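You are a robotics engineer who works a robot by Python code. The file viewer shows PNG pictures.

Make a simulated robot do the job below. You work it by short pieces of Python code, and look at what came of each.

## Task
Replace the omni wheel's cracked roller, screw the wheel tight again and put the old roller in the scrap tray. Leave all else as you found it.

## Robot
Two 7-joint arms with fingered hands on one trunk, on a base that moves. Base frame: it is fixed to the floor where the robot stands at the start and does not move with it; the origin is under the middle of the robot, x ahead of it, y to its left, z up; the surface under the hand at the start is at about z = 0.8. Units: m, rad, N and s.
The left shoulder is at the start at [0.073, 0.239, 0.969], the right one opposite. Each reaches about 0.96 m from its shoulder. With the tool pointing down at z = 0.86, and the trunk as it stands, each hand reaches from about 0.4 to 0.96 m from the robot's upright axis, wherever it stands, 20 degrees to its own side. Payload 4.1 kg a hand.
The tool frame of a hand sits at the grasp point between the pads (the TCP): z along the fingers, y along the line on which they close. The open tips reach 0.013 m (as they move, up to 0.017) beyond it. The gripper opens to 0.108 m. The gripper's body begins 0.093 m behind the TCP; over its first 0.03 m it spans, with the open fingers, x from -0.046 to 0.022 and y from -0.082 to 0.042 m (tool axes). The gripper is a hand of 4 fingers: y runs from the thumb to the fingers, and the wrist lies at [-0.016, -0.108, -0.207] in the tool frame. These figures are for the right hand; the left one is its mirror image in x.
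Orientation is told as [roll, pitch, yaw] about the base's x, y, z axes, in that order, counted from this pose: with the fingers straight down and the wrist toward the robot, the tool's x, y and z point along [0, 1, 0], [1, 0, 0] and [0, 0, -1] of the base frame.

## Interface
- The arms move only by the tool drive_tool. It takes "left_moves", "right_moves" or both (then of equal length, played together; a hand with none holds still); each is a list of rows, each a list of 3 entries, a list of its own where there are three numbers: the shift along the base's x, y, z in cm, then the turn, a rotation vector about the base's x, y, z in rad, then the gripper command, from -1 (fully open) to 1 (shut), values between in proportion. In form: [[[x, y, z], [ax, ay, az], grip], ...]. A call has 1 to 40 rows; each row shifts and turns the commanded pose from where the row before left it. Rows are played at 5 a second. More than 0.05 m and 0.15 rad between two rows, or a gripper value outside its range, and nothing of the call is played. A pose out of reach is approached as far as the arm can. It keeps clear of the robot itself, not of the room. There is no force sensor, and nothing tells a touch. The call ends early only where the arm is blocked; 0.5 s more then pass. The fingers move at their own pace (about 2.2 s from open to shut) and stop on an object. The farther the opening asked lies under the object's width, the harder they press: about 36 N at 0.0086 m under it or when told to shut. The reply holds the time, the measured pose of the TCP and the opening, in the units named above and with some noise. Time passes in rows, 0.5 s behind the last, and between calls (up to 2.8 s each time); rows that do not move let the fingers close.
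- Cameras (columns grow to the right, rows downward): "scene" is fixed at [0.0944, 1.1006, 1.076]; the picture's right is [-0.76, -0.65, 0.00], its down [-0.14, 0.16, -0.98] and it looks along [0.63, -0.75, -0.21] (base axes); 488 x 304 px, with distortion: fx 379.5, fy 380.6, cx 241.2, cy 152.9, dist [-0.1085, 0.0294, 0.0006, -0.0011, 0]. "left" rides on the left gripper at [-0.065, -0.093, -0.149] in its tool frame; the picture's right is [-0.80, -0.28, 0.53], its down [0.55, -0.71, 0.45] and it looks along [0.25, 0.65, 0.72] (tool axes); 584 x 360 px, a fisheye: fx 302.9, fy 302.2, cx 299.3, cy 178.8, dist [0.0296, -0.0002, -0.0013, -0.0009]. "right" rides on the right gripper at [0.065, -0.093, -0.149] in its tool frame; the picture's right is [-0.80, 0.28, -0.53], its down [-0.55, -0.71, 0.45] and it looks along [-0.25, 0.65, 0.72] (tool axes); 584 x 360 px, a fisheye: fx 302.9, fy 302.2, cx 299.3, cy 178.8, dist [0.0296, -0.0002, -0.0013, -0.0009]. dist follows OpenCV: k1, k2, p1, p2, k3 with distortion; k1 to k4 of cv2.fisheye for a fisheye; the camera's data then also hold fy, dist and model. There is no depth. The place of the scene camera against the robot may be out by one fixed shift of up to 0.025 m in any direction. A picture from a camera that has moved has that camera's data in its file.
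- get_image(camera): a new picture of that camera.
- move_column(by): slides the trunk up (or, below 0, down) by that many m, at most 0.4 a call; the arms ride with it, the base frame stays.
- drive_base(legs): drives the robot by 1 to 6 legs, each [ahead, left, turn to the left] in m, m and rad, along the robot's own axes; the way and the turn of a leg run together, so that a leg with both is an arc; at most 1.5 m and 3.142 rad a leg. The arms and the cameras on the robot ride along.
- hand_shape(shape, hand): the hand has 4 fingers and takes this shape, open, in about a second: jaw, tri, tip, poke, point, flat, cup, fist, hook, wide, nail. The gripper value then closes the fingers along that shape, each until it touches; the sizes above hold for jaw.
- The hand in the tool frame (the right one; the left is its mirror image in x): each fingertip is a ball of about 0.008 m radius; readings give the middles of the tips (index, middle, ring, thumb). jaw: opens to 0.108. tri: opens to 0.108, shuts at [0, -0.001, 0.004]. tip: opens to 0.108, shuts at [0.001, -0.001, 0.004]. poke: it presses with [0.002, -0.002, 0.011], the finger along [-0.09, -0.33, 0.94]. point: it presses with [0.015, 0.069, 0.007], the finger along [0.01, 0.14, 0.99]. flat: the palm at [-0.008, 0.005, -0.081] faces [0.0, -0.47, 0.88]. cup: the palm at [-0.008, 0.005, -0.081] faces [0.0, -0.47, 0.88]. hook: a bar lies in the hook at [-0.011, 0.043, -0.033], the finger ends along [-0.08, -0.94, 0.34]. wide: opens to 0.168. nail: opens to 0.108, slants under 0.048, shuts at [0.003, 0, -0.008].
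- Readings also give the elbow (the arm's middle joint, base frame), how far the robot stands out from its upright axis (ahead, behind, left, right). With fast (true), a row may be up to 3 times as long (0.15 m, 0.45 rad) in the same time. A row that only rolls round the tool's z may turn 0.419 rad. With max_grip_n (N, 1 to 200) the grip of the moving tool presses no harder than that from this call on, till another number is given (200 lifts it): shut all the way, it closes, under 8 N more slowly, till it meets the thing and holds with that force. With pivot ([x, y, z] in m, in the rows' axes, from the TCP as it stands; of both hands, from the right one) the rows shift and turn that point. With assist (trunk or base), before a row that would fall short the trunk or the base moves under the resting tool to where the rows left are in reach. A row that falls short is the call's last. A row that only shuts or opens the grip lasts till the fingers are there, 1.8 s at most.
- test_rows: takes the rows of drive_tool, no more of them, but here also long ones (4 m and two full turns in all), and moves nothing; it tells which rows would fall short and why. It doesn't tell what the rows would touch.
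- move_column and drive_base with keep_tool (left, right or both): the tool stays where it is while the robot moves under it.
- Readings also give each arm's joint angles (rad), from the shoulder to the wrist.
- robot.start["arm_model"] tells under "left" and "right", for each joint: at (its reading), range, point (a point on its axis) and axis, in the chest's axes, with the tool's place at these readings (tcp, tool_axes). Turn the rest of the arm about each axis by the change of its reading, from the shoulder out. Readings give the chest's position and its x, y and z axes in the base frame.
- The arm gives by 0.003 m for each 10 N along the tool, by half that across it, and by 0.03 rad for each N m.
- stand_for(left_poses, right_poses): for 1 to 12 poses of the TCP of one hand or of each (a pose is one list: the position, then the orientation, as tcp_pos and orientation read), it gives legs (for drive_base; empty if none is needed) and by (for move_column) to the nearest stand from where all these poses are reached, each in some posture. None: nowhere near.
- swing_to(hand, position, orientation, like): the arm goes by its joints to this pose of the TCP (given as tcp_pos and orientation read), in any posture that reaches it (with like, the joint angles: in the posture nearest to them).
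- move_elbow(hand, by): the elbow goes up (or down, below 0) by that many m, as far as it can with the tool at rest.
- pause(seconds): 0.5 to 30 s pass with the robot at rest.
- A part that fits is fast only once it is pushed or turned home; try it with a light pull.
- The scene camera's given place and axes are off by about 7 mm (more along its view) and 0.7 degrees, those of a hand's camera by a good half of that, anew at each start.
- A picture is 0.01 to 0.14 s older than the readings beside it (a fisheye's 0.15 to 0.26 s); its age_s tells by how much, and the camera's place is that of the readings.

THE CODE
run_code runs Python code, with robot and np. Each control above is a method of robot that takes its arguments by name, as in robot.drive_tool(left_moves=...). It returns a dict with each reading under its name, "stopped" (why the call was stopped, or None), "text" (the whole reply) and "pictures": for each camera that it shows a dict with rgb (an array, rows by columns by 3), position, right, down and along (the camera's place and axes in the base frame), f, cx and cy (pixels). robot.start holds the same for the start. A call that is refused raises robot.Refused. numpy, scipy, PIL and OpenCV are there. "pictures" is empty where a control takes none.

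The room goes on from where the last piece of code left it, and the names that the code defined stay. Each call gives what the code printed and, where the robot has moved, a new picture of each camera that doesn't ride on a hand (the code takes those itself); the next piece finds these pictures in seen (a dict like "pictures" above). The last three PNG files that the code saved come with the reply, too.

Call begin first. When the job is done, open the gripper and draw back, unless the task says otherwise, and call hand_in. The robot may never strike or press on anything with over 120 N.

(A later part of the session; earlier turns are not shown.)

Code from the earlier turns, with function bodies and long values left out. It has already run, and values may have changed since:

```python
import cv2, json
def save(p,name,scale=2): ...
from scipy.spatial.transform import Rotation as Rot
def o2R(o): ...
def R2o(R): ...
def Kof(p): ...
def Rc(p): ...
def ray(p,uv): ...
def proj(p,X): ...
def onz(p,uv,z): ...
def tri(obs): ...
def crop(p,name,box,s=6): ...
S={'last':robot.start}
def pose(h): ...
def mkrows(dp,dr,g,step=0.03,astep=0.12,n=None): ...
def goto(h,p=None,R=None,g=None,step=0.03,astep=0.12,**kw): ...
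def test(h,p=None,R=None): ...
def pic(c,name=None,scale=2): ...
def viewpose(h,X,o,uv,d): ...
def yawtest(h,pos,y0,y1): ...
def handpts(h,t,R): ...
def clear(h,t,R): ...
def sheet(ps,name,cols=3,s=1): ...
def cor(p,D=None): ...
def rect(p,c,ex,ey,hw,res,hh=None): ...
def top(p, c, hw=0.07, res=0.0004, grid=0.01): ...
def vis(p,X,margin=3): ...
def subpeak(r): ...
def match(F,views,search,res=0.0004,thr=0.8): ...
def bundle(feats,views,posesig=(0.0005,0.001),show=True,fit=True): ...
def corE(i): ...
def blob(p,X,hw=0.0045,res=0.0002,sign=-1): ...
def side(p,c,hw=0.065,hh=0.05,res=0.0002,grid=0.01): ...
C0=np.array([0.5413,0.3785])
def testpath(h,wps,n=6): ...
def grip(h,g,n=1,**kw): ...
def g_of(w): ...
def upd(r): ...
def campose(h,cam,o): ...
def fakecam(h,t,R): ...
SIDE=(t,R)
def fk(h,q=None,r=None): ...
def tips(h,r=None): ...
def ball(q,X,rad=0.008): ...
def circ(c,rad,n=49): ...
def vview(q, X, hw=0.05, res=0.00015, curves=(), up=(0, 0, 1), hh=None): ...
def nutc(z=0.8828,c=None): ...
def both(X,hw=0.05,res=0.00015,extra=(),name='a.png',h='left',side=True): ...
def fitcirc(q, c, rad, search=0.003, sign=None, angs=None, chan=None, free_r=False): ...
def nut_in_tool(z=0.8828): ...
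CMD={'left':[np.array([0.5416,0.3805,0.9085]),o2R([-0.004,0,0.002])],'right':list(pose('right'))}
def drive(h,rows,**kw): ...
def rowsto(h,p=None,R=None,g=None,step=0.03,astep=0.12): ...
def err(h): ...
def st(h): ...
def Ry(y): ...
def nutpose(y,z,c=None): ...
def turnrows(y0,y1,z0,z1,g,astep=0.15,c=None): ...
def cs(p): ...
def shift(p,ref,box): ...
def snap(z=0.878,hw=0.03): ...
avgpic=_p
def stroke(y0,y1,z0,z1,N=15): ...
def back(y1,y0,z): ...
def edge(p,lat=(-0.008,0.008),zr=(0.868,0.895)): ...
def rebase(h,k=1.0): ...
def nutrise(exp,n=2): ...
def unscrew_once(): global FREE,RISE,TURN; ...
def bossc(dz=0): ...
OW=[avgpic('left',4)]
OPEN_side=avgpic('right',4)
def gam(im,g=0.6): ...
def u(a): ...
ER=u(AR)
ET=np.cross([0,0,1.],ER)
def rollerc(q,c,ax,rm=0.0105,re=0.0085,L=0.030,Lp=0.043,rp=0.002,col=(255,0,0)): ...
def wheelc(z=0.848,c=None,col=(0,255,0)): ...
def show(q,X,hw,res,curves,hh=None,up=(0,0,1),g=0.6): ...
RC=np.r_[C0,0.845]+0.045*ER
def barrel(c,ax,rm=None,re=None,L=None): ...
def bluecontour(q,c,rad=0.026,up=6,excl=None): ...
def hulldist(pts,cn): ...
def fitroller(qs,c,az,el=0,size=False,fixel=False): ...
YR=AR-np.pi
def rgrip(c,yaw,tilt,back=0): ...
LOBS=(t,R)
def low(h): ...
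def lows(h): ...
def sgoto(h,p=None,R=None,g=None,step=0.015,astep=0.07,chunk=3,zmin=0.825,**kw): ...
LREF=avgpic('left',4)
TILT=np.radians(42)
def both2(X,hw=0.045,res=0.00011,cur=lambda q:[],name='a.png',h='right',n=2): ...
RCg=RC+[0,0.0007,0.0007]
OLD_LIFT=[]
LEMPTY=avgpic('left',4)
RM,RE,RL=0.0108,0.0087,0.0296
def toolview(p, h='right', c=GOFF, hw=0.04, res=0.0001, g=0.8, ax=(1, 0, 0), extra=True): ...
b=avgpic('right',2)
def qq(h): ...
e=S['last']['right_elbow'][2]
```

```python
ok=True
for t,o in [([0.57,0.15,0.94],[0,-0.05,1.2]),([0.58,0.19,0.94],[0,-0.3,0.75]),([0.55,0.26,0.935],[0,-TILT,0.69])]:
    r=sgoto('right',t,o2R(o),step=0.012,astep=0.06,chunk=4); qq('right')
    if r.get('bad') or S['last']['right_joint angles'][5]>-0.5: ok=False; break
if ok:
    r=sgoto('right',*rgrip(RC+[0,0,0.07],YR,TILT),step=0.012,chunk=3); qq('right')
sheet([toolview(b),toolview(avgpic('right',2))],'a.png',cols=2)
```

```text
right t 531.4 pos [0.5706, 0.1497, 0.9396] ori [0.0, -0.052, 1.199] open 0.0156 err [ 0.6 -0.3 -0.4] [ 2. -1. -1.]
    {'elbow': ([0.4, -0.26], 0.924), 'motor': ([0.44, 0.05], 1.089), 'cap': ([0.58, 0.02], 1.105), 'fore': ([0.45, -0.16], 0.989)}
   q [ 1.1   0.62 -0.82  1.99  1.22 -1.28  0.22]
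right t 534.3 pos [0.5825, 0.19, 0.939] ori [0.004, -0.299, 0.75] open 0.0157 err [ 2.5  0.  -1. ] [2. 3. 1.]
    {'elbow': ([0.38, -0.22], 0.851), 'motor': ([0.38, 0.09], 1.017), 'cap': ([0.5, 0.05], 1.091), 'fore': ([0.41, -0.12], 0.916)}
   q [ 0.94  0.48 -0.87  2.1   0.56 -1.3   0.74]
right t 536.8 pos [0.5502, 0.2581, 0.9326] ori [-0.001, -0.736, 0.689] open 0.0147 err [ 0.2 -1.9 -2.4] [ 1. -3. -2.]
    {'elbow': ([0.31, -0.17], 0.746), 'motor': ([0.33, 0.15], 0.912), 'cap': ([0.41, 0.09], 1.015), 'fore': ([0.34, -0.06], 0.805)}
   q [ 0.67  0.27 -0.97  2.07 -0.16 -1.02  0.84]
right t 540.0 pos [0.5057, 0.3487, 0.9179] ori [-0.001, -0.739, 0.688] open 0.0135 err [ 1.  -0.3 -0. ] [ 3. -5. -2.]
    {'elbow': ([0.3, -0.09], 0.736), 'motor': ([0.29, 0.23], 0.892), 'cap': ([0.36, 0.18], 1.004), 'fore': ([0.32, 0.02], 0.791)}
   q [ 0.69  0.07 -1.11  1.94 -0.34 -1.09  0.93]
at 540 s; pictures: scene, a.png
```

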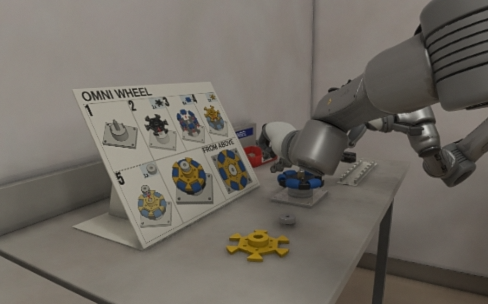

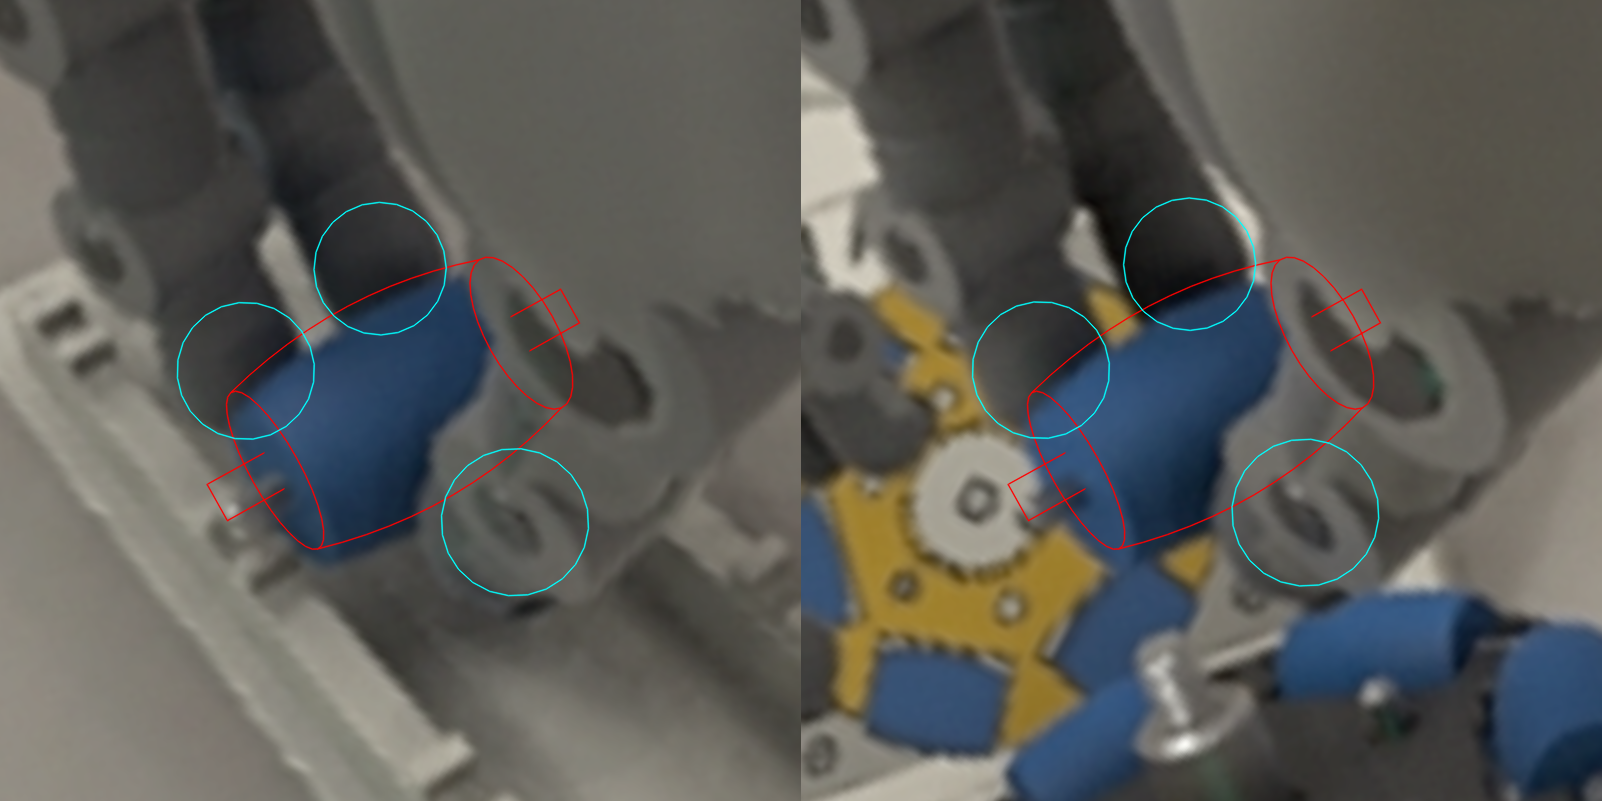

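```python
for i in range(4):
    r=upd(robot.move_elbow(hand='right',by=0.06)); print(r['right_elbow'],lows('right')['fore']); qq('right')
    if r.get('stopped'): break
st('right')
```

```text
[0.3581, -0.1204, 0.8871] ([0.36, -0.01], 0.832)
   q [ 0.9   0.21 -1.29  1.95 -0.33 -1.14  1.24]
[0.4023, -0.1344, 0.9517] ([0.4, -0.02], 0.873)
   q [ 1.08  0.28 -1.44  1.96 -0.31 -1.18  1.49]
[0.4219, -0.1324, 1.0012] ([0.41, -0.03], 0.912)
   q [ 1.23  0.32 -1.57  1.96 -0.29 -1.21  1.68]
[0.4389, -0.1248, 1.0568] ([0.43, -0.02], 0.949)
   q [ 1.38  0.34 -1.7   1.97 -0.26 -1.24  1.86]
right t 543.8 pos [0.5054, 0.3482, 0.9169] ori [0.002, -0.739, 0.687] open 0.0132 err [ 0.7 -0.8 -1. ] [ 5. -4. -1.]
at 544 s; pictures: scene
```

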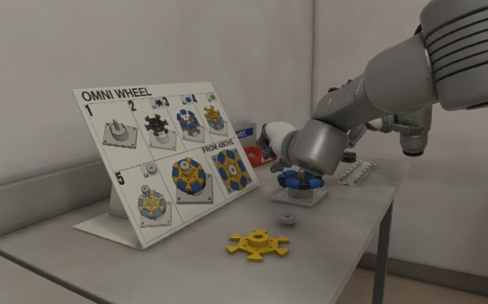

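```python
r=sgoto('right',*rgrip(RCg+[0,0,0.025],YR,TILT),step=0.008,zmin=0.815); upd(robot.pause(seconds=0.6)); st('right'); qq('right')
a,b=avgpic('left',4),avgpic('right',4)
print(shift(a,LEMPTY,(400,290,520,340)),shift(OLD_LIFT[-1][0],LEMPTY,(400,290,520,340)))
LP=cor(LEMPTY)
def cl(p,ref=None):
    q=dict(LP); q['rgb']=p['rgb']; return q
ims=[show(cl(p),RC+[0,0,0.014],0.035,0.0001,wheelc()+rollerc(LP,RC+[0,0,0.0257],ET,RM,RE)) for p in (OLD_LIFT[-1][0],a)]
ims+=[show(cor(p),RC+[0,0,0.014],0.035,0.0001,wheelc()+rollerc(cor(p),RC+[0,0,0.0257],ET,RM,RE)) for p in (OLD_LIFT[-1][1],b)]
sheet(ims,'a.png',cols=2)
```

```text
right t 546.5 pos [0.5055, 0.3486, 0.8741] ori [0.001, -0.737, 0.688] open 0.0132 err [ 0.8 -1.1  0.5] [ 3. -3. -1.]
    {'elbow': ([0.43, -0.12], 0.936), 'motor': ([0.35, 0.16], 0.844), 'cap': ([0.34, 0.21], 0.977), 'fore': ([0.42, -0.02], 0.916)}
right t 547.1 pos [0.505, 0.3482, 0.874] ori [0.001, -0.737, 0.688] open 0.0142 err [ 0.3 -1.5  0.4] [ 3. -3. -1.]
   q [ 1.31  0.31 -1.75  1.89 -0.35 -1.21  1.9 ]
(array([0.0531, 1.282 ], dtype=float32), 0.9980627298355103) (array([ 0.3007, -0.0691], dtype=float32), 0.998570442199707)
at 547 s; pictures: scene, a.png
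```

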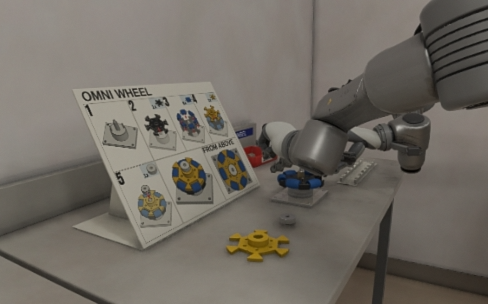

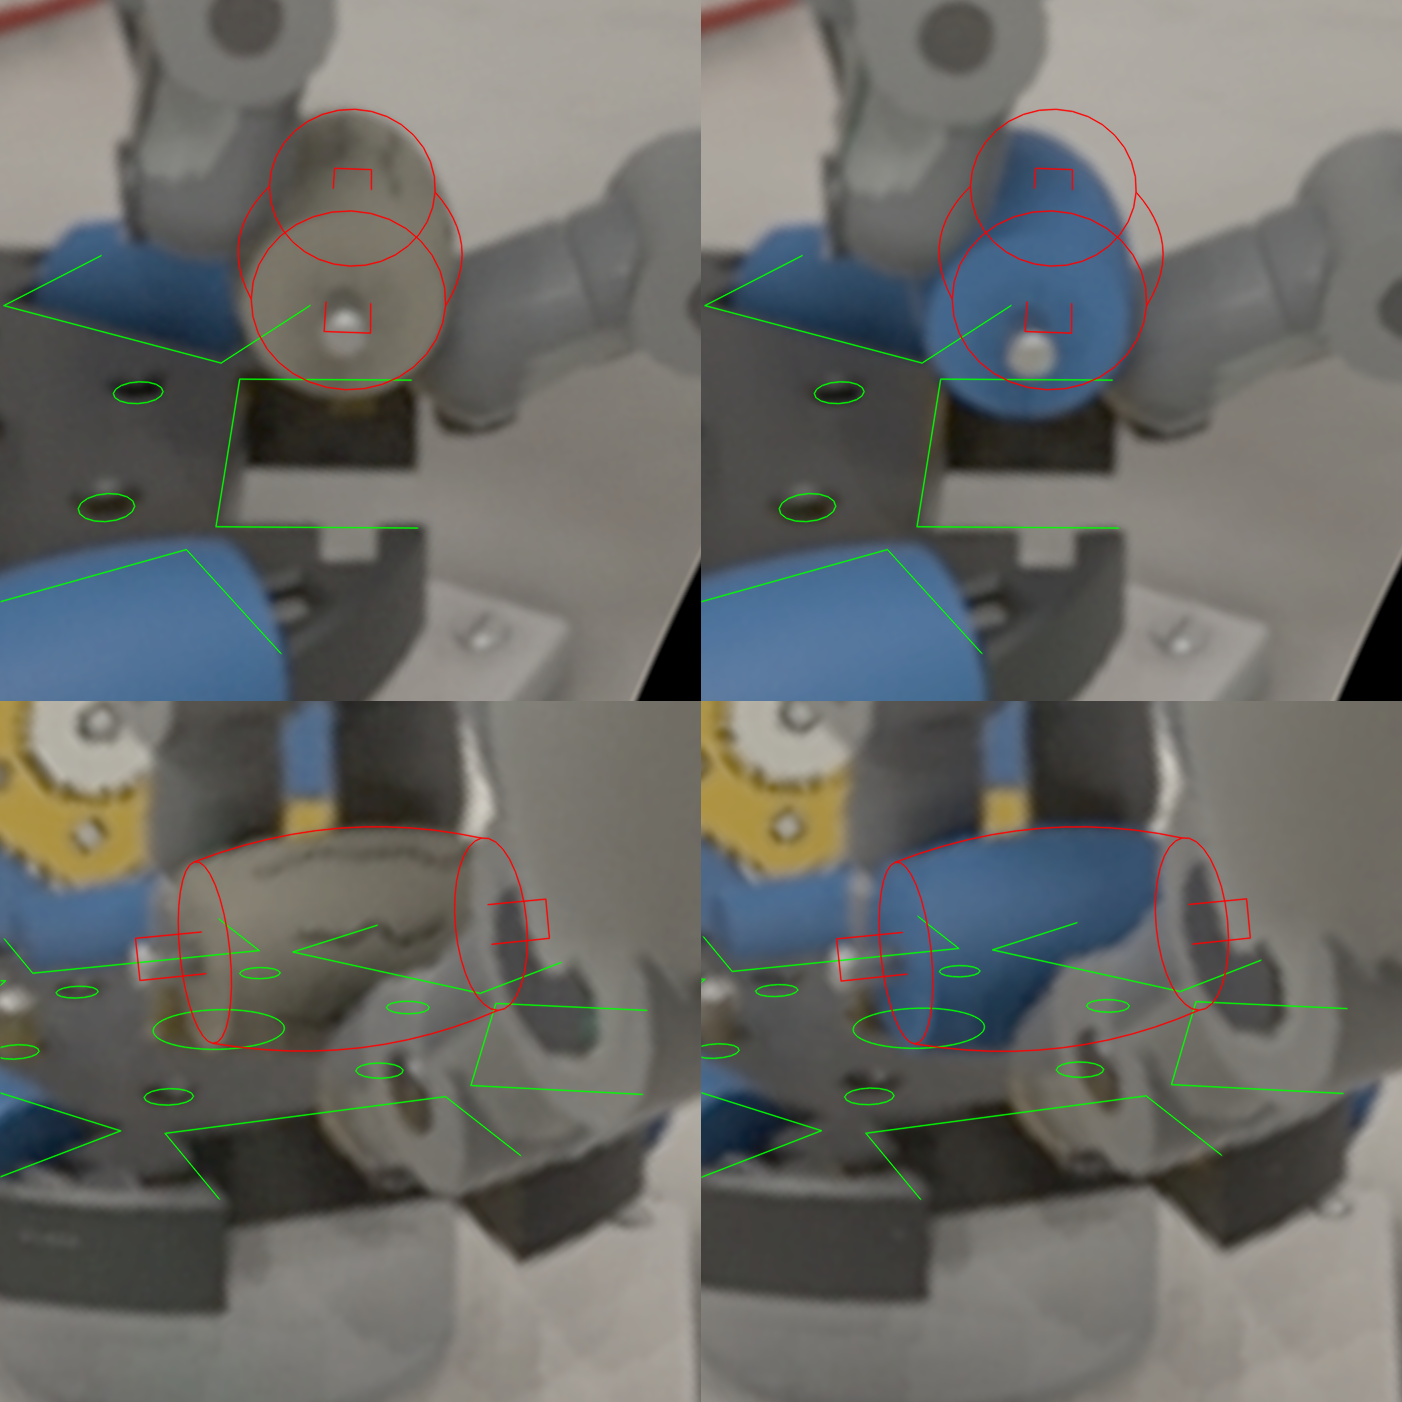

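```python
def adjust(h,dp,dr,piv,n=None,step=0.003):
    t,R=CMD[h]; Rr=Rot.from_rotvec(dr).as_matrix()
    t2=np.array(piv)+Rr@(t-np.array(piv))+np.array(dp)
    r=drive(h,rowsto(h,t2,Rr@R,step=step,astep=0.03)); upd(robot.pause(seconds=0.6)); st(h); return r
adjust('right',0.0025*ER+[0,0,-0.011],[0,0,-0.058],RC+[0,0,0.025])
def slotc(col=(255,255,0)):
    c=np.r_[RC[:2],0.848]; out=[]
    for sg in (1,-1): out.append((np.array([c+sg*0.016*ET+0.0026*ER,c+sg*0.0225*ET+0.0026*ER,c+sg*0.0225*ET-0.0026*ER,c+sg*0.016*ET-0.0026*ER]),col))
    return out
def clr(p):
    # left camera pose, registered by image shift against the empty-pocket reference
    s,_=shift(p,LEMPTY,(400,270,500,310)); q=dict(LP); q['rgb']=cv2.warpAffine(p['rgb'],np.float32([[1,0,-s[0]],[0,1,-s[1]]]),(584,360),flags=cv2.INTER_CUBIC); return q
def look(dz,name='a.png'):
    a,b=avgpic('left',4),avgpic('right',4)
    X=RC+[0,0,0.003+dz/2]
    sheet([show(clr(a),X,0.03,0.000075,slotc()+rollerc(LP,RC+[0,0,dz],ET,RM,RE)),show(cor(b),X,0.03,0.000075,wheelc()+slotc()+rollerc(cor(b),RC+[0,0,dz],ET,RM,RE))],name,cols=2)
    return a,b
look(0.0135);
```

```text
right t 548.8 pos [0.5033, 0.3488, 0.8641] ori [0.002, -0.733, 0.635] open 0.0142 err [0.5 0.6 1.5] [1. 1. 5.]
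at 549 s; pictures: scene, a.png
```

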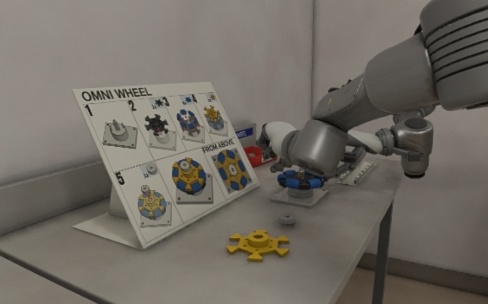

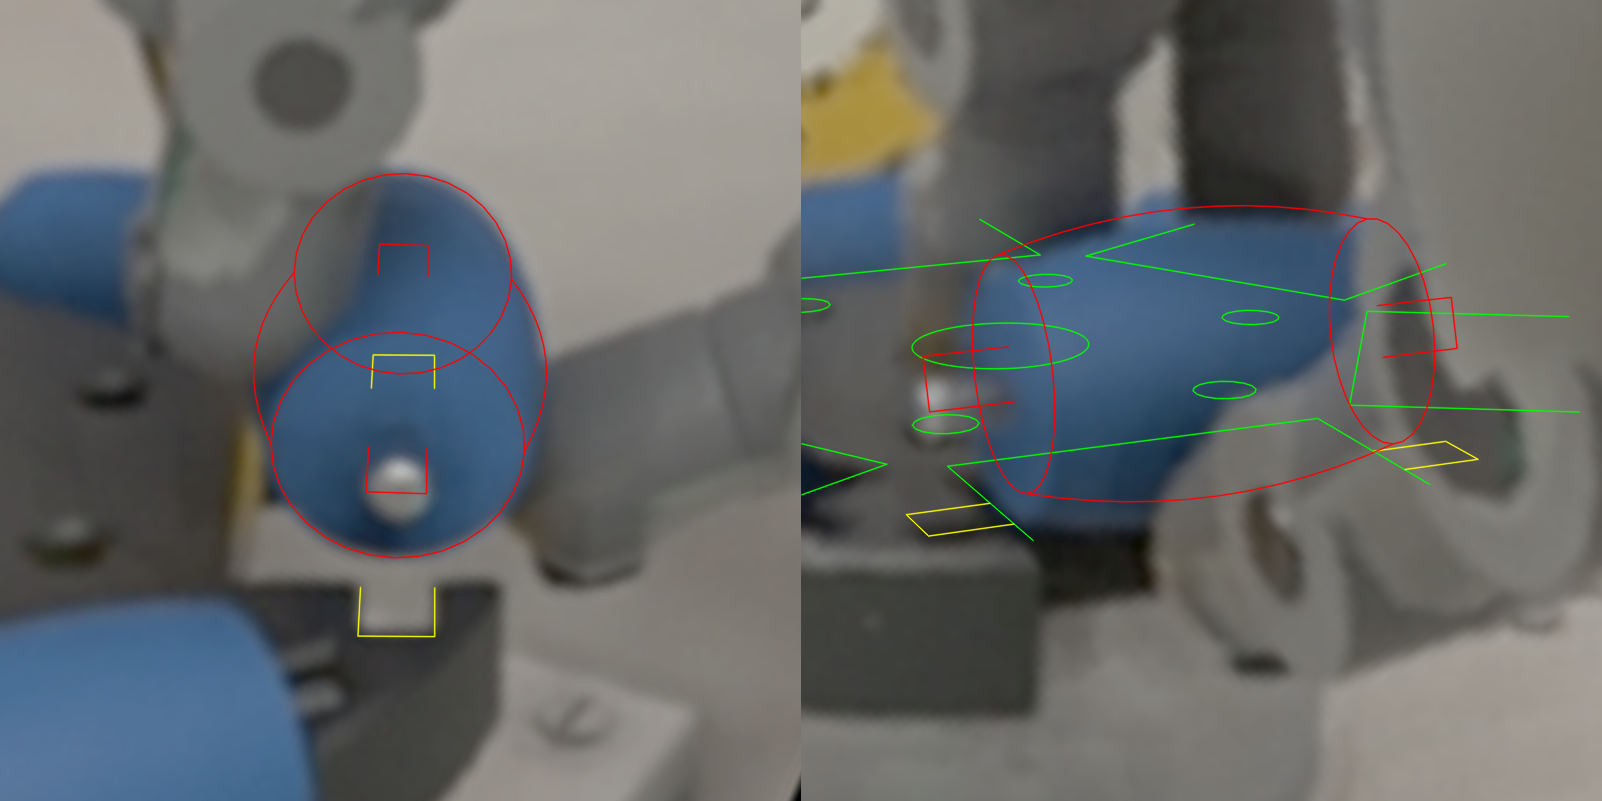

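```python
adjust('right',0.0007*ET+[0,0,-0.0055],[0,0,0],RC,step=0.002); print(lows('right'))
look(0.008,'a.png');
```

```text
right t 550.5 pos [0.5044, 0.3479, 0.8578] ori [0.002, -0.733, 0.635] open 0.0142 err [1.2 0.2 0.7] [1. 1. 5.]
{'elbow': ([0.43, -0.11], 0.921), 'motor': ([0.34, 0.17], 0.828), 'cap': ([0.33, 0.22], 0.961), 'fore': ([0.42, -0.01], 0.9)}
at 550 s; pictures: scene, a.png
```

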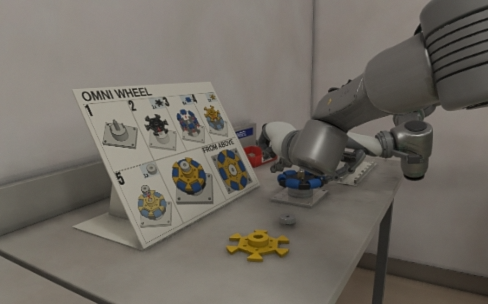

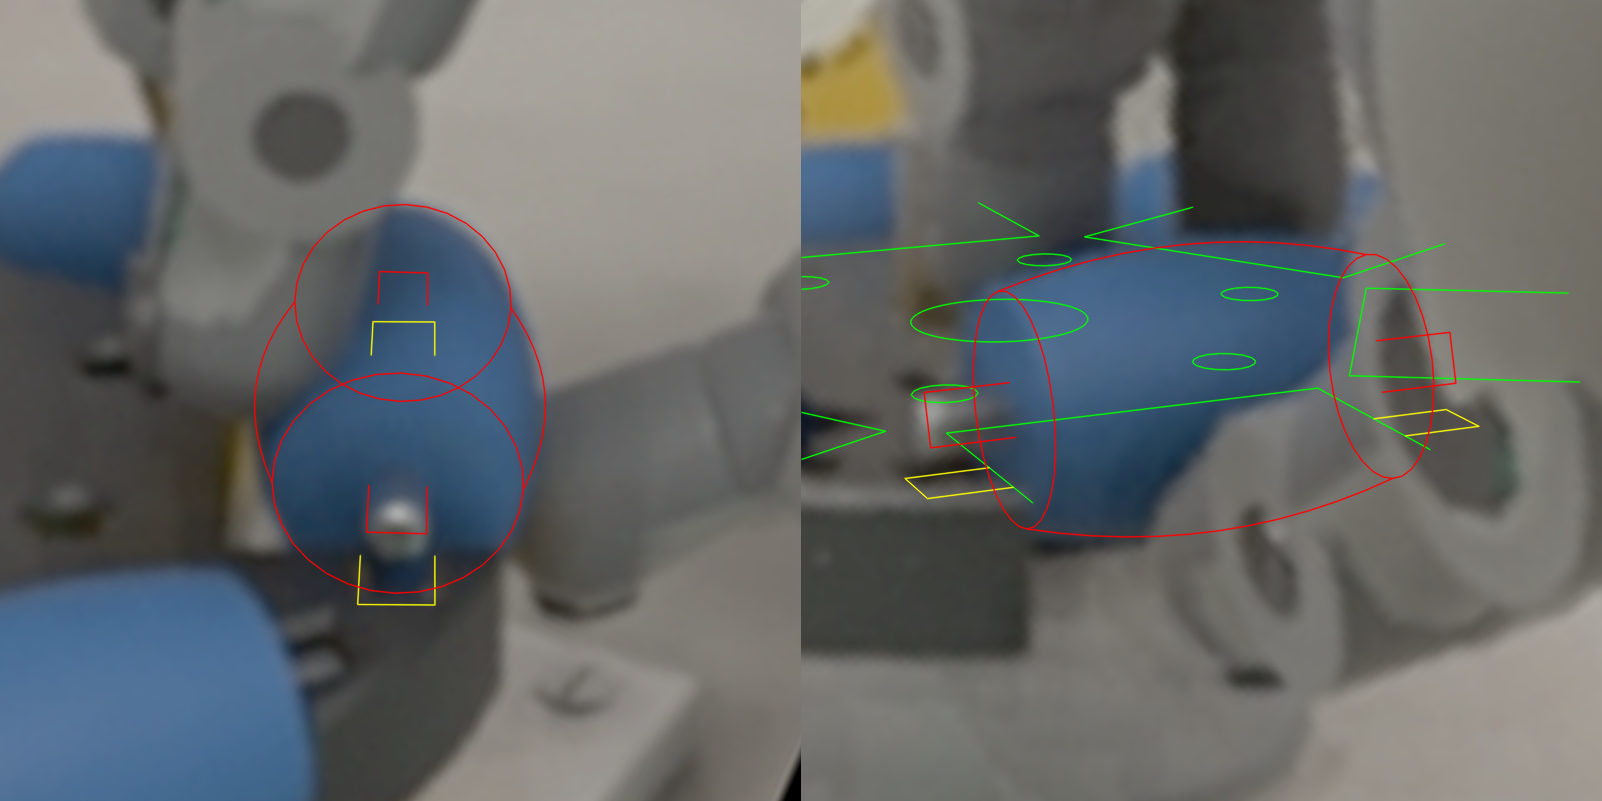

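```python
adjust('right',[0,0,-0.004],[0,0,0],RC,step=0.0015)
look(0.004,'a.png')
adjust('right',[0,0,-0.0035],[0,0,0],RC,step=0.0012); print(lows('right'),S['last']['right_fingertips'])
look(0.0005,'b.png');
```

```text
right t 551.8 pos [0.5047, 0.3472, 0.8533] ori [0.002, -0.733, 0.635] open 0.0142 err [ 1.5 -0.5  0.2] [1. 1. 5.]
right t 553.3 pos [0.5022, 0.3471, 0.8501] ori [0.002, -0.733, 0.635] open 0.0142 err [-1.  -0.6  0.5] [1. 1. 5.]
{'elbow': ([0.42, -0.11], 0.915), 'motor': ([0.34, 0.16], 0.82), 'cap': ([0.33, 0.22], 0.953), 'fore': ([0.42, -0.01], 0.894)} [[0.0103, 0.0138, 0.0049], [-0.0105, 0.0147, 0.0033], [-0.0283, -0.0065, -0.0678], [-0.0003, -0.0176, 0.0032]]
at 553 s; pictures: scene, a.png, b.png
```

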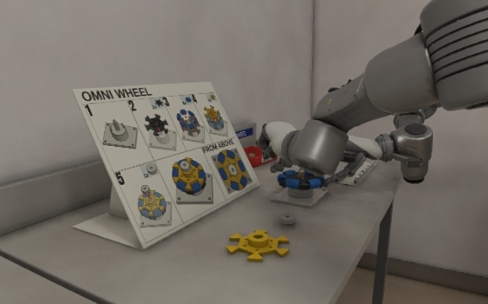

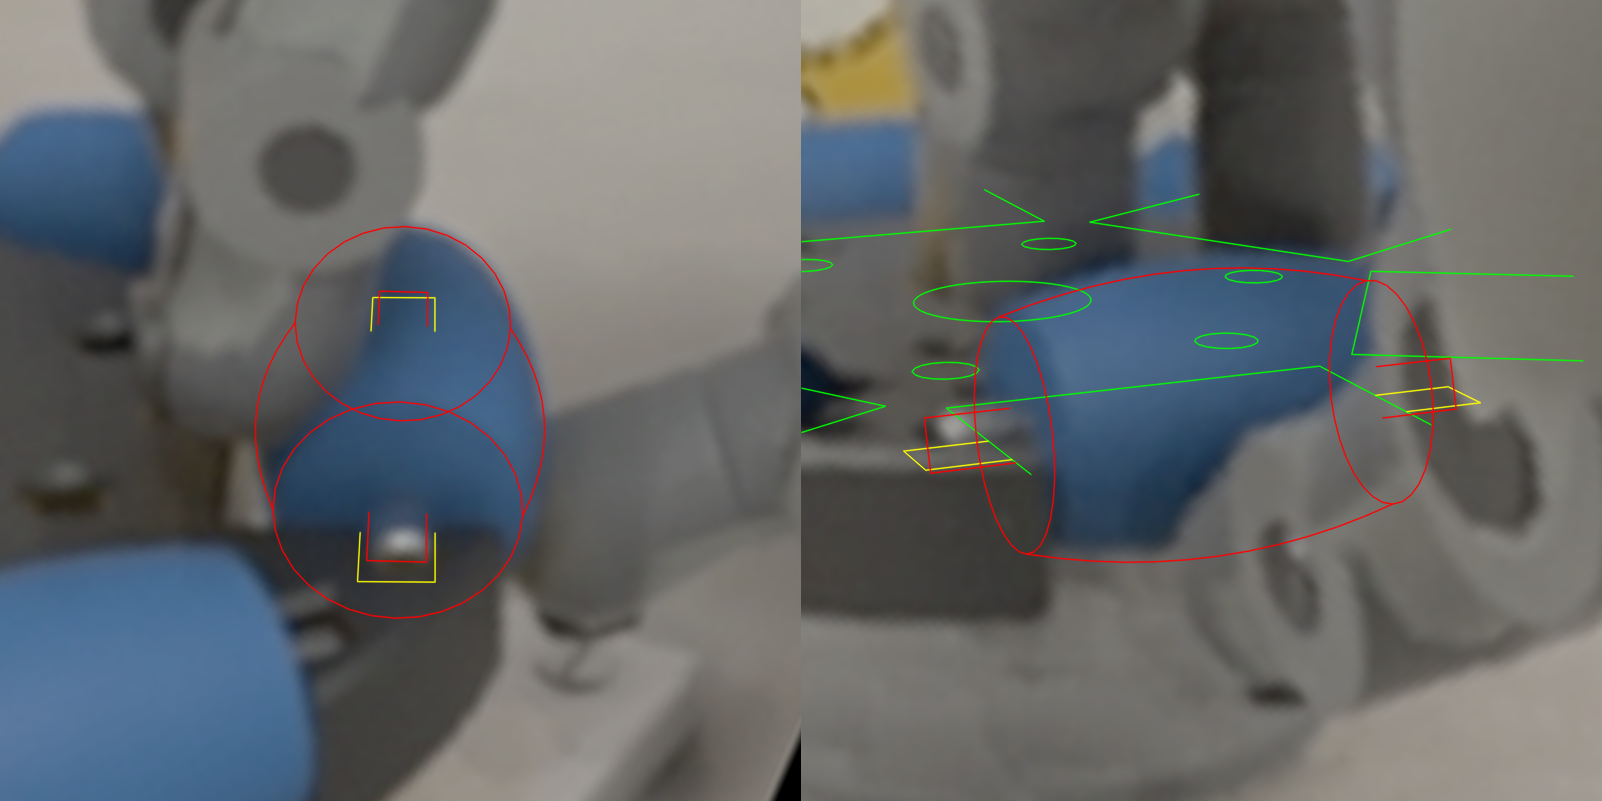

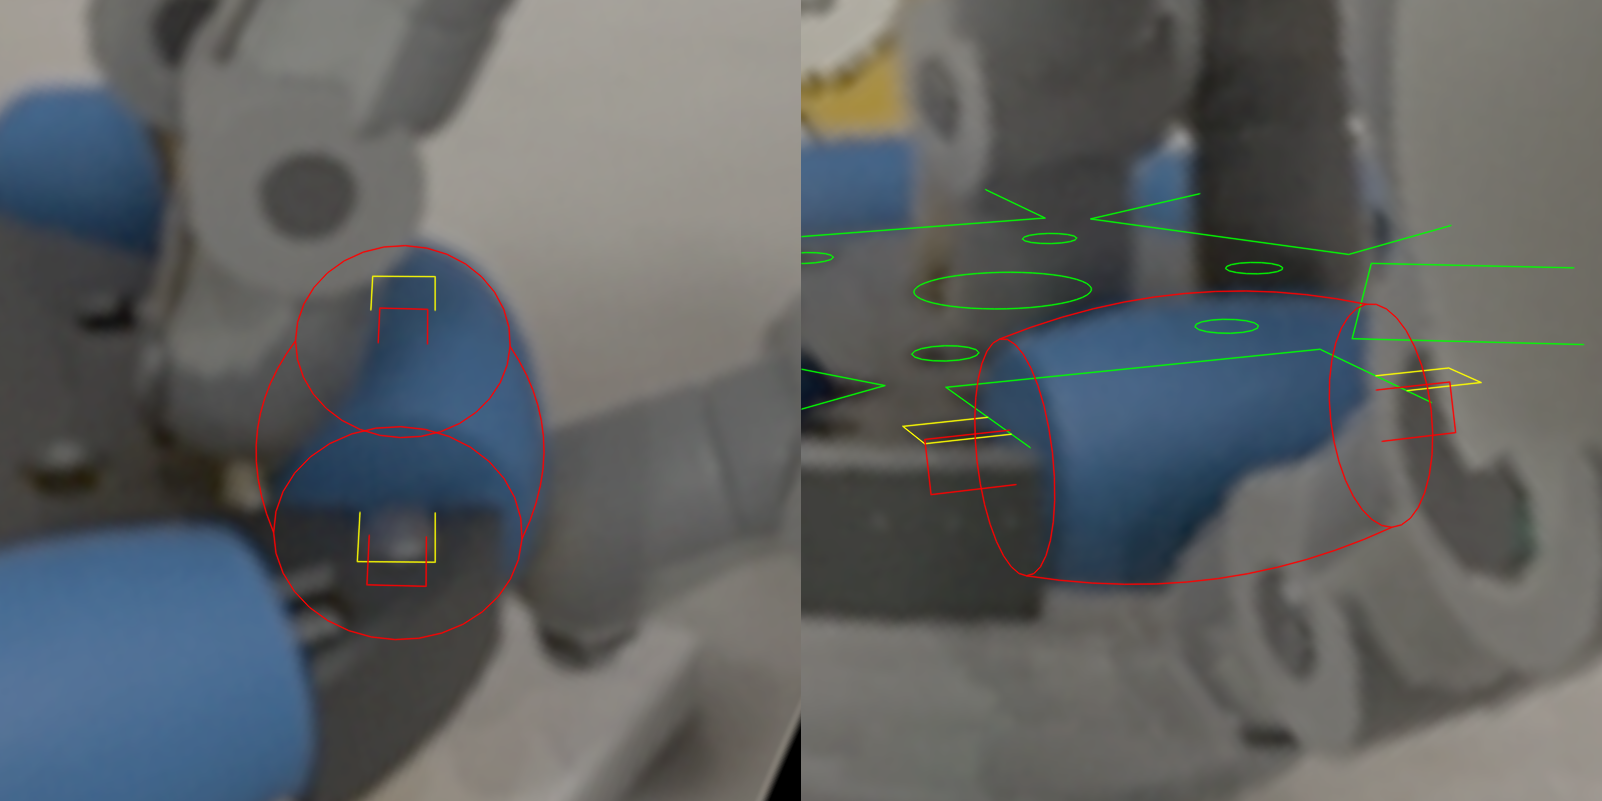

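```python
adjust('right',[0,0,-0.0008]-0.0003*ER,[0,0,0],RC,step=0.001)
for w in [0.019,0.024,0.034]: grip('right',g_of(w),2)
upd(robot.pause(seconds=0.6)); st('right')
look(0.0,'a.png')
t,R=CMD['right']; r=sgoto('right',t-0.04*R[:,2],step=0.005,zmin=0.81,chunk=8); upd(robot.pause(seconds=0.5))
a,b=look(0.0,'b.png')
sheet([show(clr(p),RC,0.03,0.000075,slotc()+rollerc(LP,RC,ET,RM,RE)) for p in (LREF,a)],'c.png',cols=2)
```

```text
right t 554.4 pos [0.5028, 0.3463, 0.8503] ori [0.002, -0.733, 0.635] open 0.0144 err [-0.7 -1.6  1.5] [1. 1. 5.]
right t 557.8 pos [0.5036, 0.3466, 0.8497] ori [0.002, -0.733, 0.635] open 0.0333 err [ 0.1 -1.3  0.9] [1. 1. 5.]
right t 559.7 pos [0.4827, 0.3313, 0.8781] ori [0.002, -0.733, 0.635] open 0.0333 err [ 0.8 -0.8 -0.5] [1. 1. 5.]
    {'elbow': ([0.43, -0.13], 0.926), 'motor': ([0.32, 0.15], 0.849), 'cap': ([0.31, 0.2], 0.984), 'fore': ([0.41, -0.03], 0.91)}
at 560 s; pictures: scene, a.png, b.png, c.png
```

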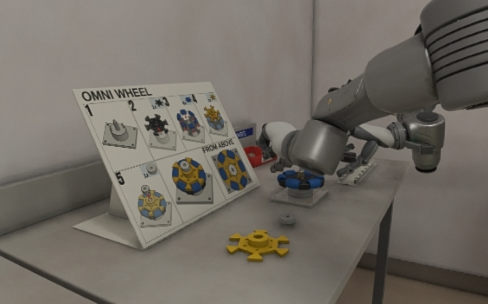

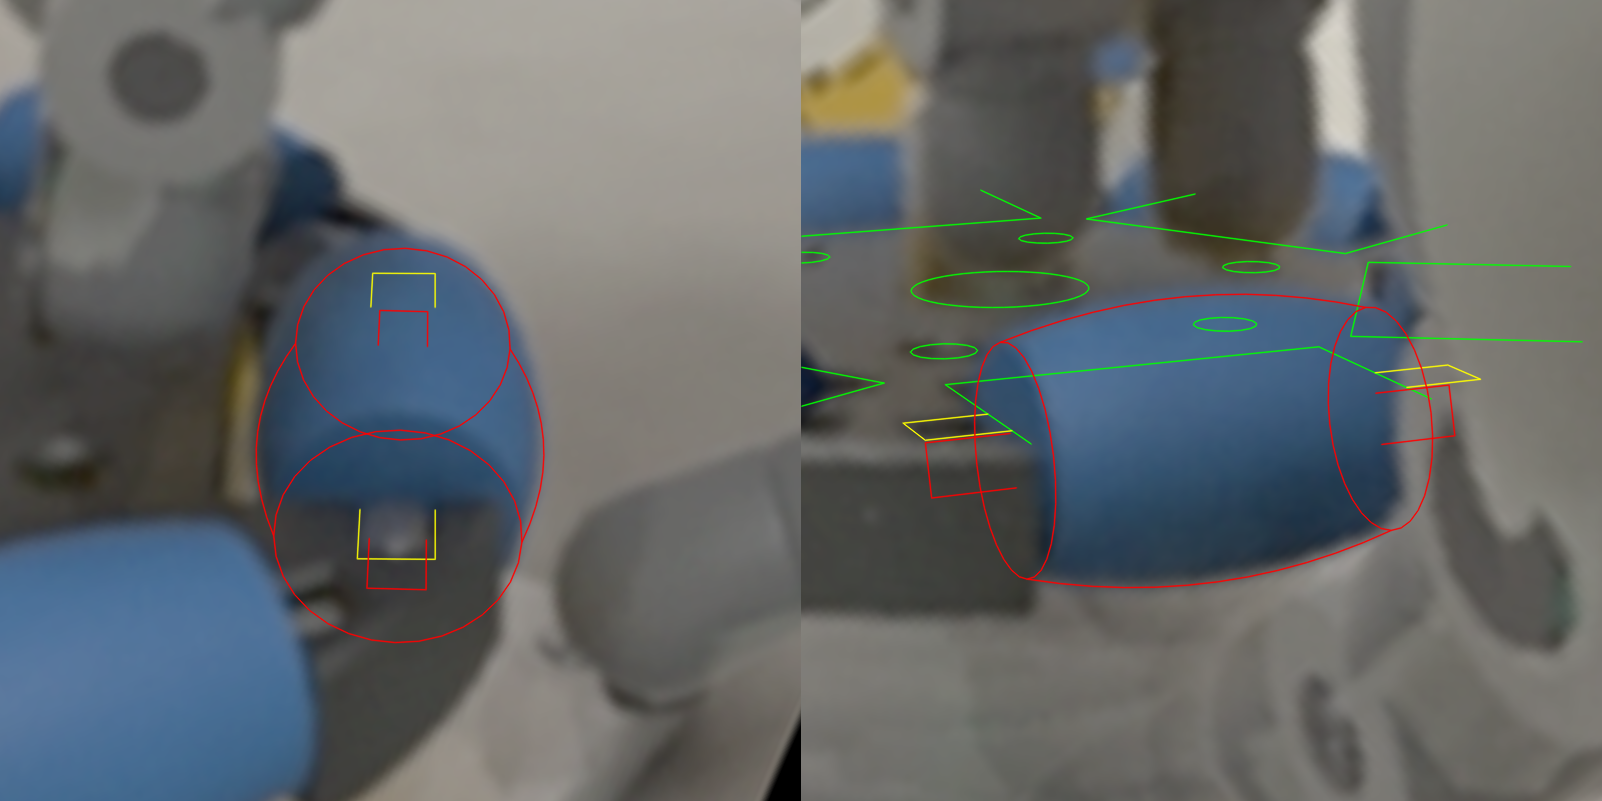

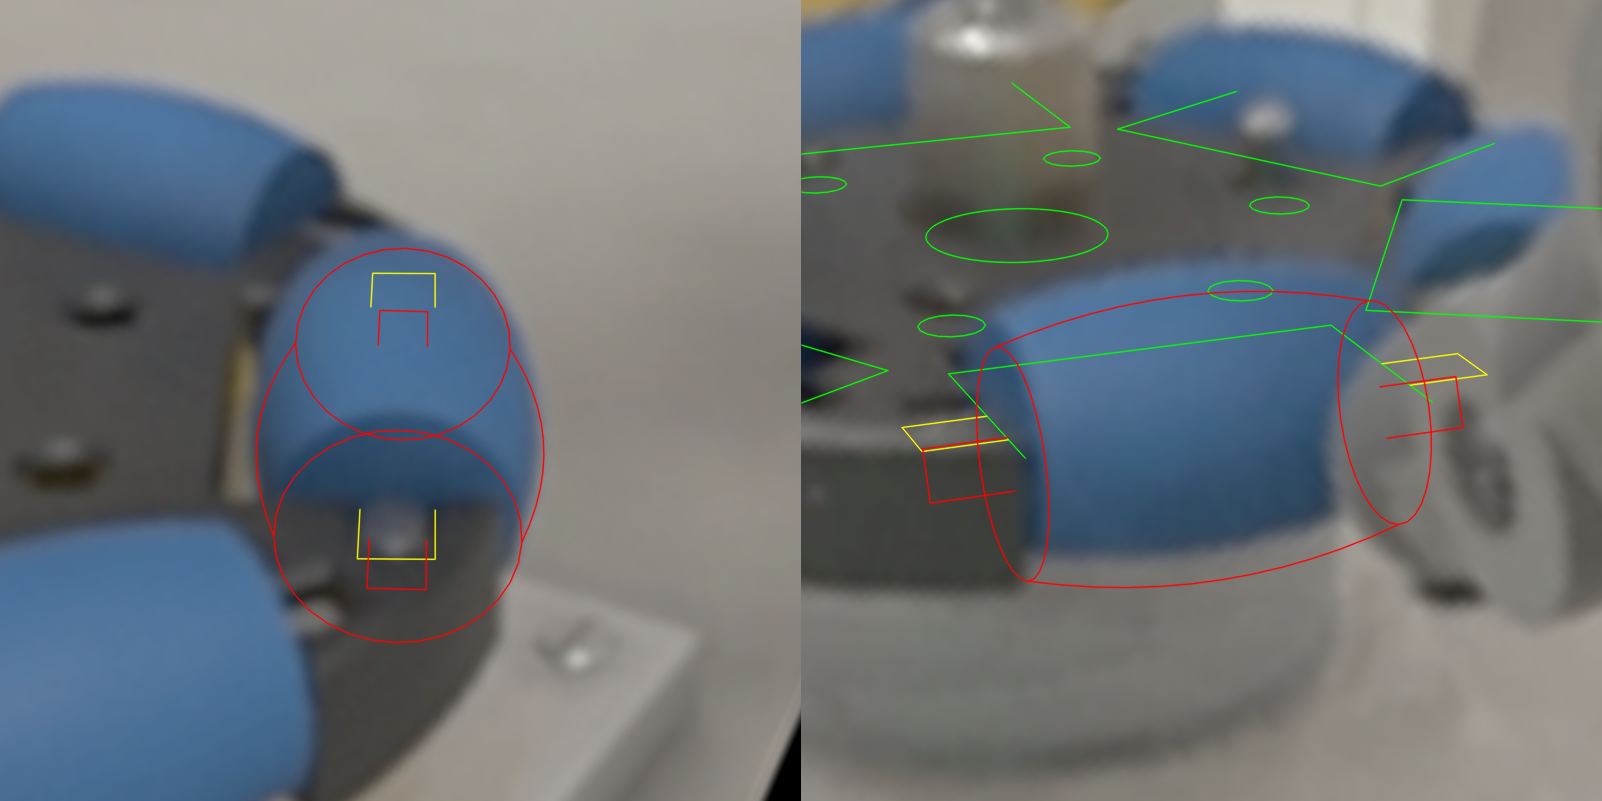

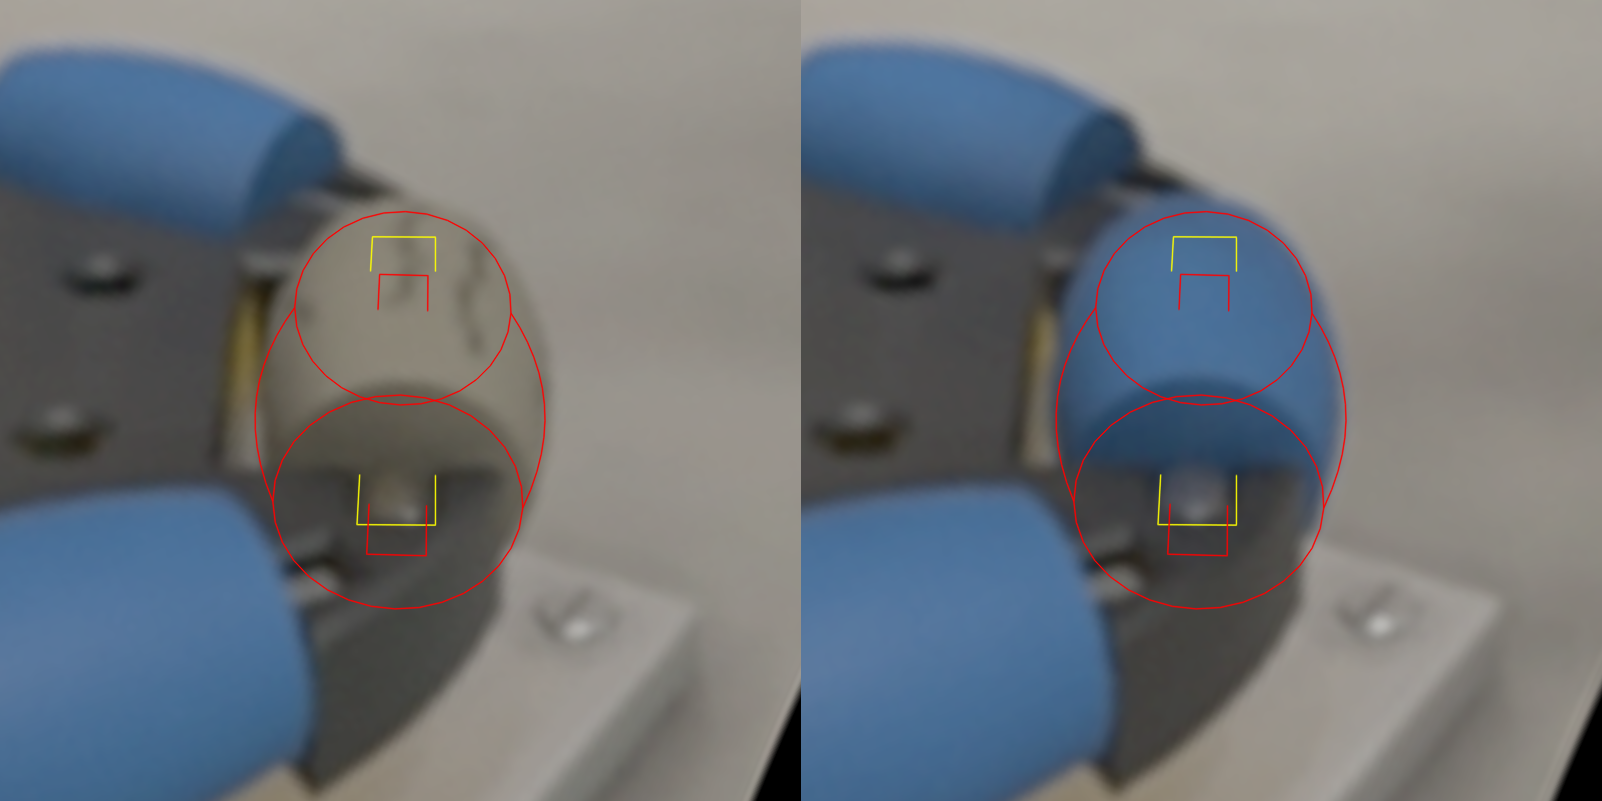

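```python
t,R=CMD['right']; r=sgoto('right',t+[0,-0.02,0.06],step=0.012,g=g_of(0.012))
r=sgoto('right',SIDE[0]+[-0.02,-0.01,0.045],SIDE[1],step=0.015); qq('right')
if not r.get('bad'): r=sgoto('right',*SIDE,step=0.01,chunk=2,zmin=0.818); qq('right')
r=sgoto('left',LOBS[0]+[-0.02,0.02,0.06],step=0.015)
r=sgoto('left',[0.545,0.45,0.94],o2R([0.05,0.0,-0.2]),step=0.015); qq('left')
```

```text
right t 562.3 pos [0.4817, 0.3107, 0.9392] ori [0.002, -0.733, 0.635] open 0.0122 err [-0.2 -1.4  0.6] [1. 1. 5.]
    {'elbow': ([0.44, -0.14], 0.966), 'motor': ([0.31, 0.13], 0.91), 'cap': ([0.31, 0.18], 1.047), 'fore': ([0.42, -0.04], 0.958)}
right t 565.5 pos [0.591, 0.2493, 0.9395] ori [0.007, -0.899, 0.5] open 0.0122 err [ 1.  -1.1 -0. ] [3. 3. 5.]
    {'elbow': ([0.43, -0.2], 0.959), 'motor': ([0.41, 0.09], 0.873), 'cap': ([0.39, 0.14], 1.007), 'fore': ([0.44, -0.11], 0.942)}
   q [ 1.3   0.54 -1.68  1.94 -0.46 -1.25  1.94]
right t 567.8 pos [0.6099, 0.2607, 0.8943] ori [0.008, -0.901, 0.495] open 0.0122 err [-0.1  0.3 -0.2] [5. 1. 1.]
    {'elbow': ([0.42, -0.19], 0.932), 'motor': ([0.44, 0.09], 0.828), 'cap': ([0.41, 0.15], 0.957), 'fore': ([0.45, -0.1], 0.91)}
   q [ 1.25  0.48 -1.7   1.79 -0.53 -1.18  2.01]
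left t 569.8 pos [0.5605, 0.4611, 0.9537] ori [-0.002, -0.782, -0.523] open 0.0186 err [-0.1 -0.5  0.3] [-2. -1. -4.]
    {'elbow': ([0.11, 0.73], 1.086), 'motor': ([0.35, 0.52], 1.082), 'cap': ([0.38, 0.61], 0.967), 'fore': ([0.2, 0.69], 1.084)}
  >> left hand out of reach, approached as far as the arm can: row 3 (row 3: joint 3, 5 at its end (1 is at the shoulder); short by 0.002 m and 0.07 rad)
!! resync ['left hand out of reach, approached as far as the arm can: row 3 (row 3: joint 3, 5 at its end (1 is at the shoulder); short by 0.002 m and 0.07 rad)']
left t 573.0 pos [0.5552, 0.4567, 0.9468] ori [-0.018, -0.509, -0.4] open 0.0186 err [0. 0. 0.] [0. 0. 0.]
    {'elbow': ([0.17, 0.68], 1.217), 'motor': ([0.39, 0.48], 1.132), 'cap': ([0.38, 0.57], 1.017), 'fore': ([0.25, 0.64], 1.192)}
   q [ 2.22  1.61 -2.55  2.26  2.88  0.37 -0.98]
at 573 s; pictures: scene
```

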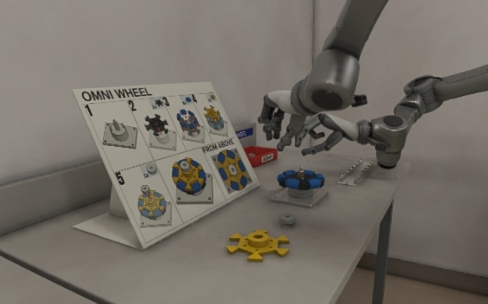

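```python
r=sgoto('left',[0.55,0.50,1.0],o2R([0,-0.7,-0.45]),step=0.02,chunk=4); qq('left')
r=sgoto('left',[0.49,0.66,1.10],o2R([0,-0.7,-0.3]),step=0.025,chunk=4); qq('left')
try:
    r=upd(robot.swing_to(hand='left',position=[0.47,0.70,1.08],orientation=[0,0,0],like=[0.3,1.5,0.3,2.0,1.55,-1.4,0.5])); CMD['left']=list(pose('left')); st('left'); qq('left'); print(lows('left'))
except robot.Refused as e: print('refused',e)
```

```text
left t 575.0 pos [0.5499, 0.5014, 0.9995] ori [0.003, -0.697, -0.446] open 0.0186 err [-0.1  1.4 -0.5] [3. 2. 6.]
    {'elbow': ([0.08, 0.72], 1.16), 'motor': ([0.35, 0.54], 1.151), 'cap': ([0.36, 0.63], 1.033), 'fore': ([0.18, 0.69], 1.158)}
   q [ 2.22  1.91 -2.44  2.26  2.65  0.2  -0.95]
left t 578.3 pos [0.4898, 0.6604, 1.1011] ori [-0.002, -0.696, -0.3] open 0.0186 err [-0.2  0.4  1.1] [-0.  4. -1.]
    {'elbow': ([-0.05, 0.7], 1.159), 'motor': ([0.28, 0.66], 1.239), 'cap': ([0.29, 0.76], 1.133), 'fore': ([0.06, 0.72], 1.192)}
   q [ 1.57  2.25 -1.59  2.09  2.64 -0.24 -0.81]
left t 581.8 pos [0.4699, 0.7011, 1.0802] ori [-0.006, 0.001, 0.0] open 0.0186 err [0. 0. 0.] [0. 0. 0.]
   q [ 0.01  1.5   0.54  1.96  1.48 -1.5   0.37]
{'elbow': ([0.07, 0.74], 1.013), 'motor': ([0.33, 0.62], 1.228), 'cap': ([0.37, 0.75], 1.254), 'fore': ([0.16, 0.73], 1.101)}
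at 582 s; pictures: scene
```

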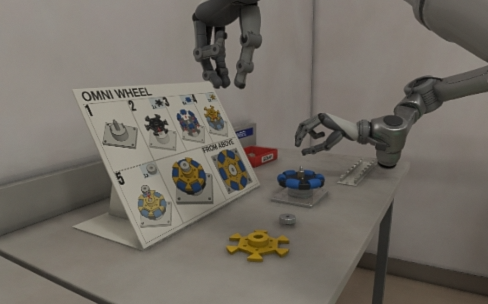

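```python
r=sgoto('left',[0.53,0.50,0.96],o2R([0.0,0.15,-0.2]),step=0.025,chunk=4); qq('left')
t,R=viewpose('left',[0.52,0.36,0.848],[0.05,0.25,-0.2],(430,200),0.225)
r=sgoto('left',t,R,step=0.015); qq('left'); upd(robot.pause(seconds=0.6))
OW.append(avgpic('left',4)); SIDE2=avgpic('right',4)
sheet([gam(top(cor(p),[*C0,0.847],0.062,0.00015,grid=0)) for p in OW],'a.png',cols=2)
sheet([show(q,[*(C0*0.6+RC[:2]*0.4),0.855],0.06,0.00014,wheelc(),hh=0.04) for q in (cs(OPEN_side),cor(SIDE2))],'b.png',cols=2)
testpath('left',[nutpose(0,0.93),nutpose(-1.0,0.885),nutpose(0,0.885),nutpose(1.2,0.885),nutpose(0,0.885),nutpose(-1.0,0.885)])
```

```text
left t 585.8 pos [0.5305, 0.4977, 0.9602] ori [0.008, 0.154, -0.202] open 0.0186 err [ 0.5 -2.3  0.2] [ 9.  2. -3.]
    {'elbow': ([0.19, 0.71], 0.982), 'motor': ([0.38, 0.46], 1.112), 'cap': ([0.48, 0.55], 1.152), 'fore': ([0.28, 0.65], 1.042)}
   q [ 0.59  1.35 -0.33  2.21  1.28 -1.47  0.68]
left t 588.0 pos [0.5468, 0.4334, 0.9046] ori [0.054, 0.249, -0.199] open 0.0186 err [ 0.2 -0.6  0.1] [ 4. -2.  0.]
    {'elbow': ([0.26, 0.67], 0.939), 'motor': ([0.41, 0.39], 1.063), 'cap': ([0.52, 0.47], 1.104), 'fore': ([0.33, 0.6], 0.994)}
   q [ 0.74  1.15 -0.57  2.18  1.12 -1.6   0.78]
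every row is in reach
left fingertips at the last pose, as now bent (base frame): [[0.542, 0.358, 0.879], [0.558, 0.369, 0.88], [0.559, 0.4, 0.943], [0.531, 0.394, 0.881]]
at 589 s; pictures: scene, a.png, b.png
```

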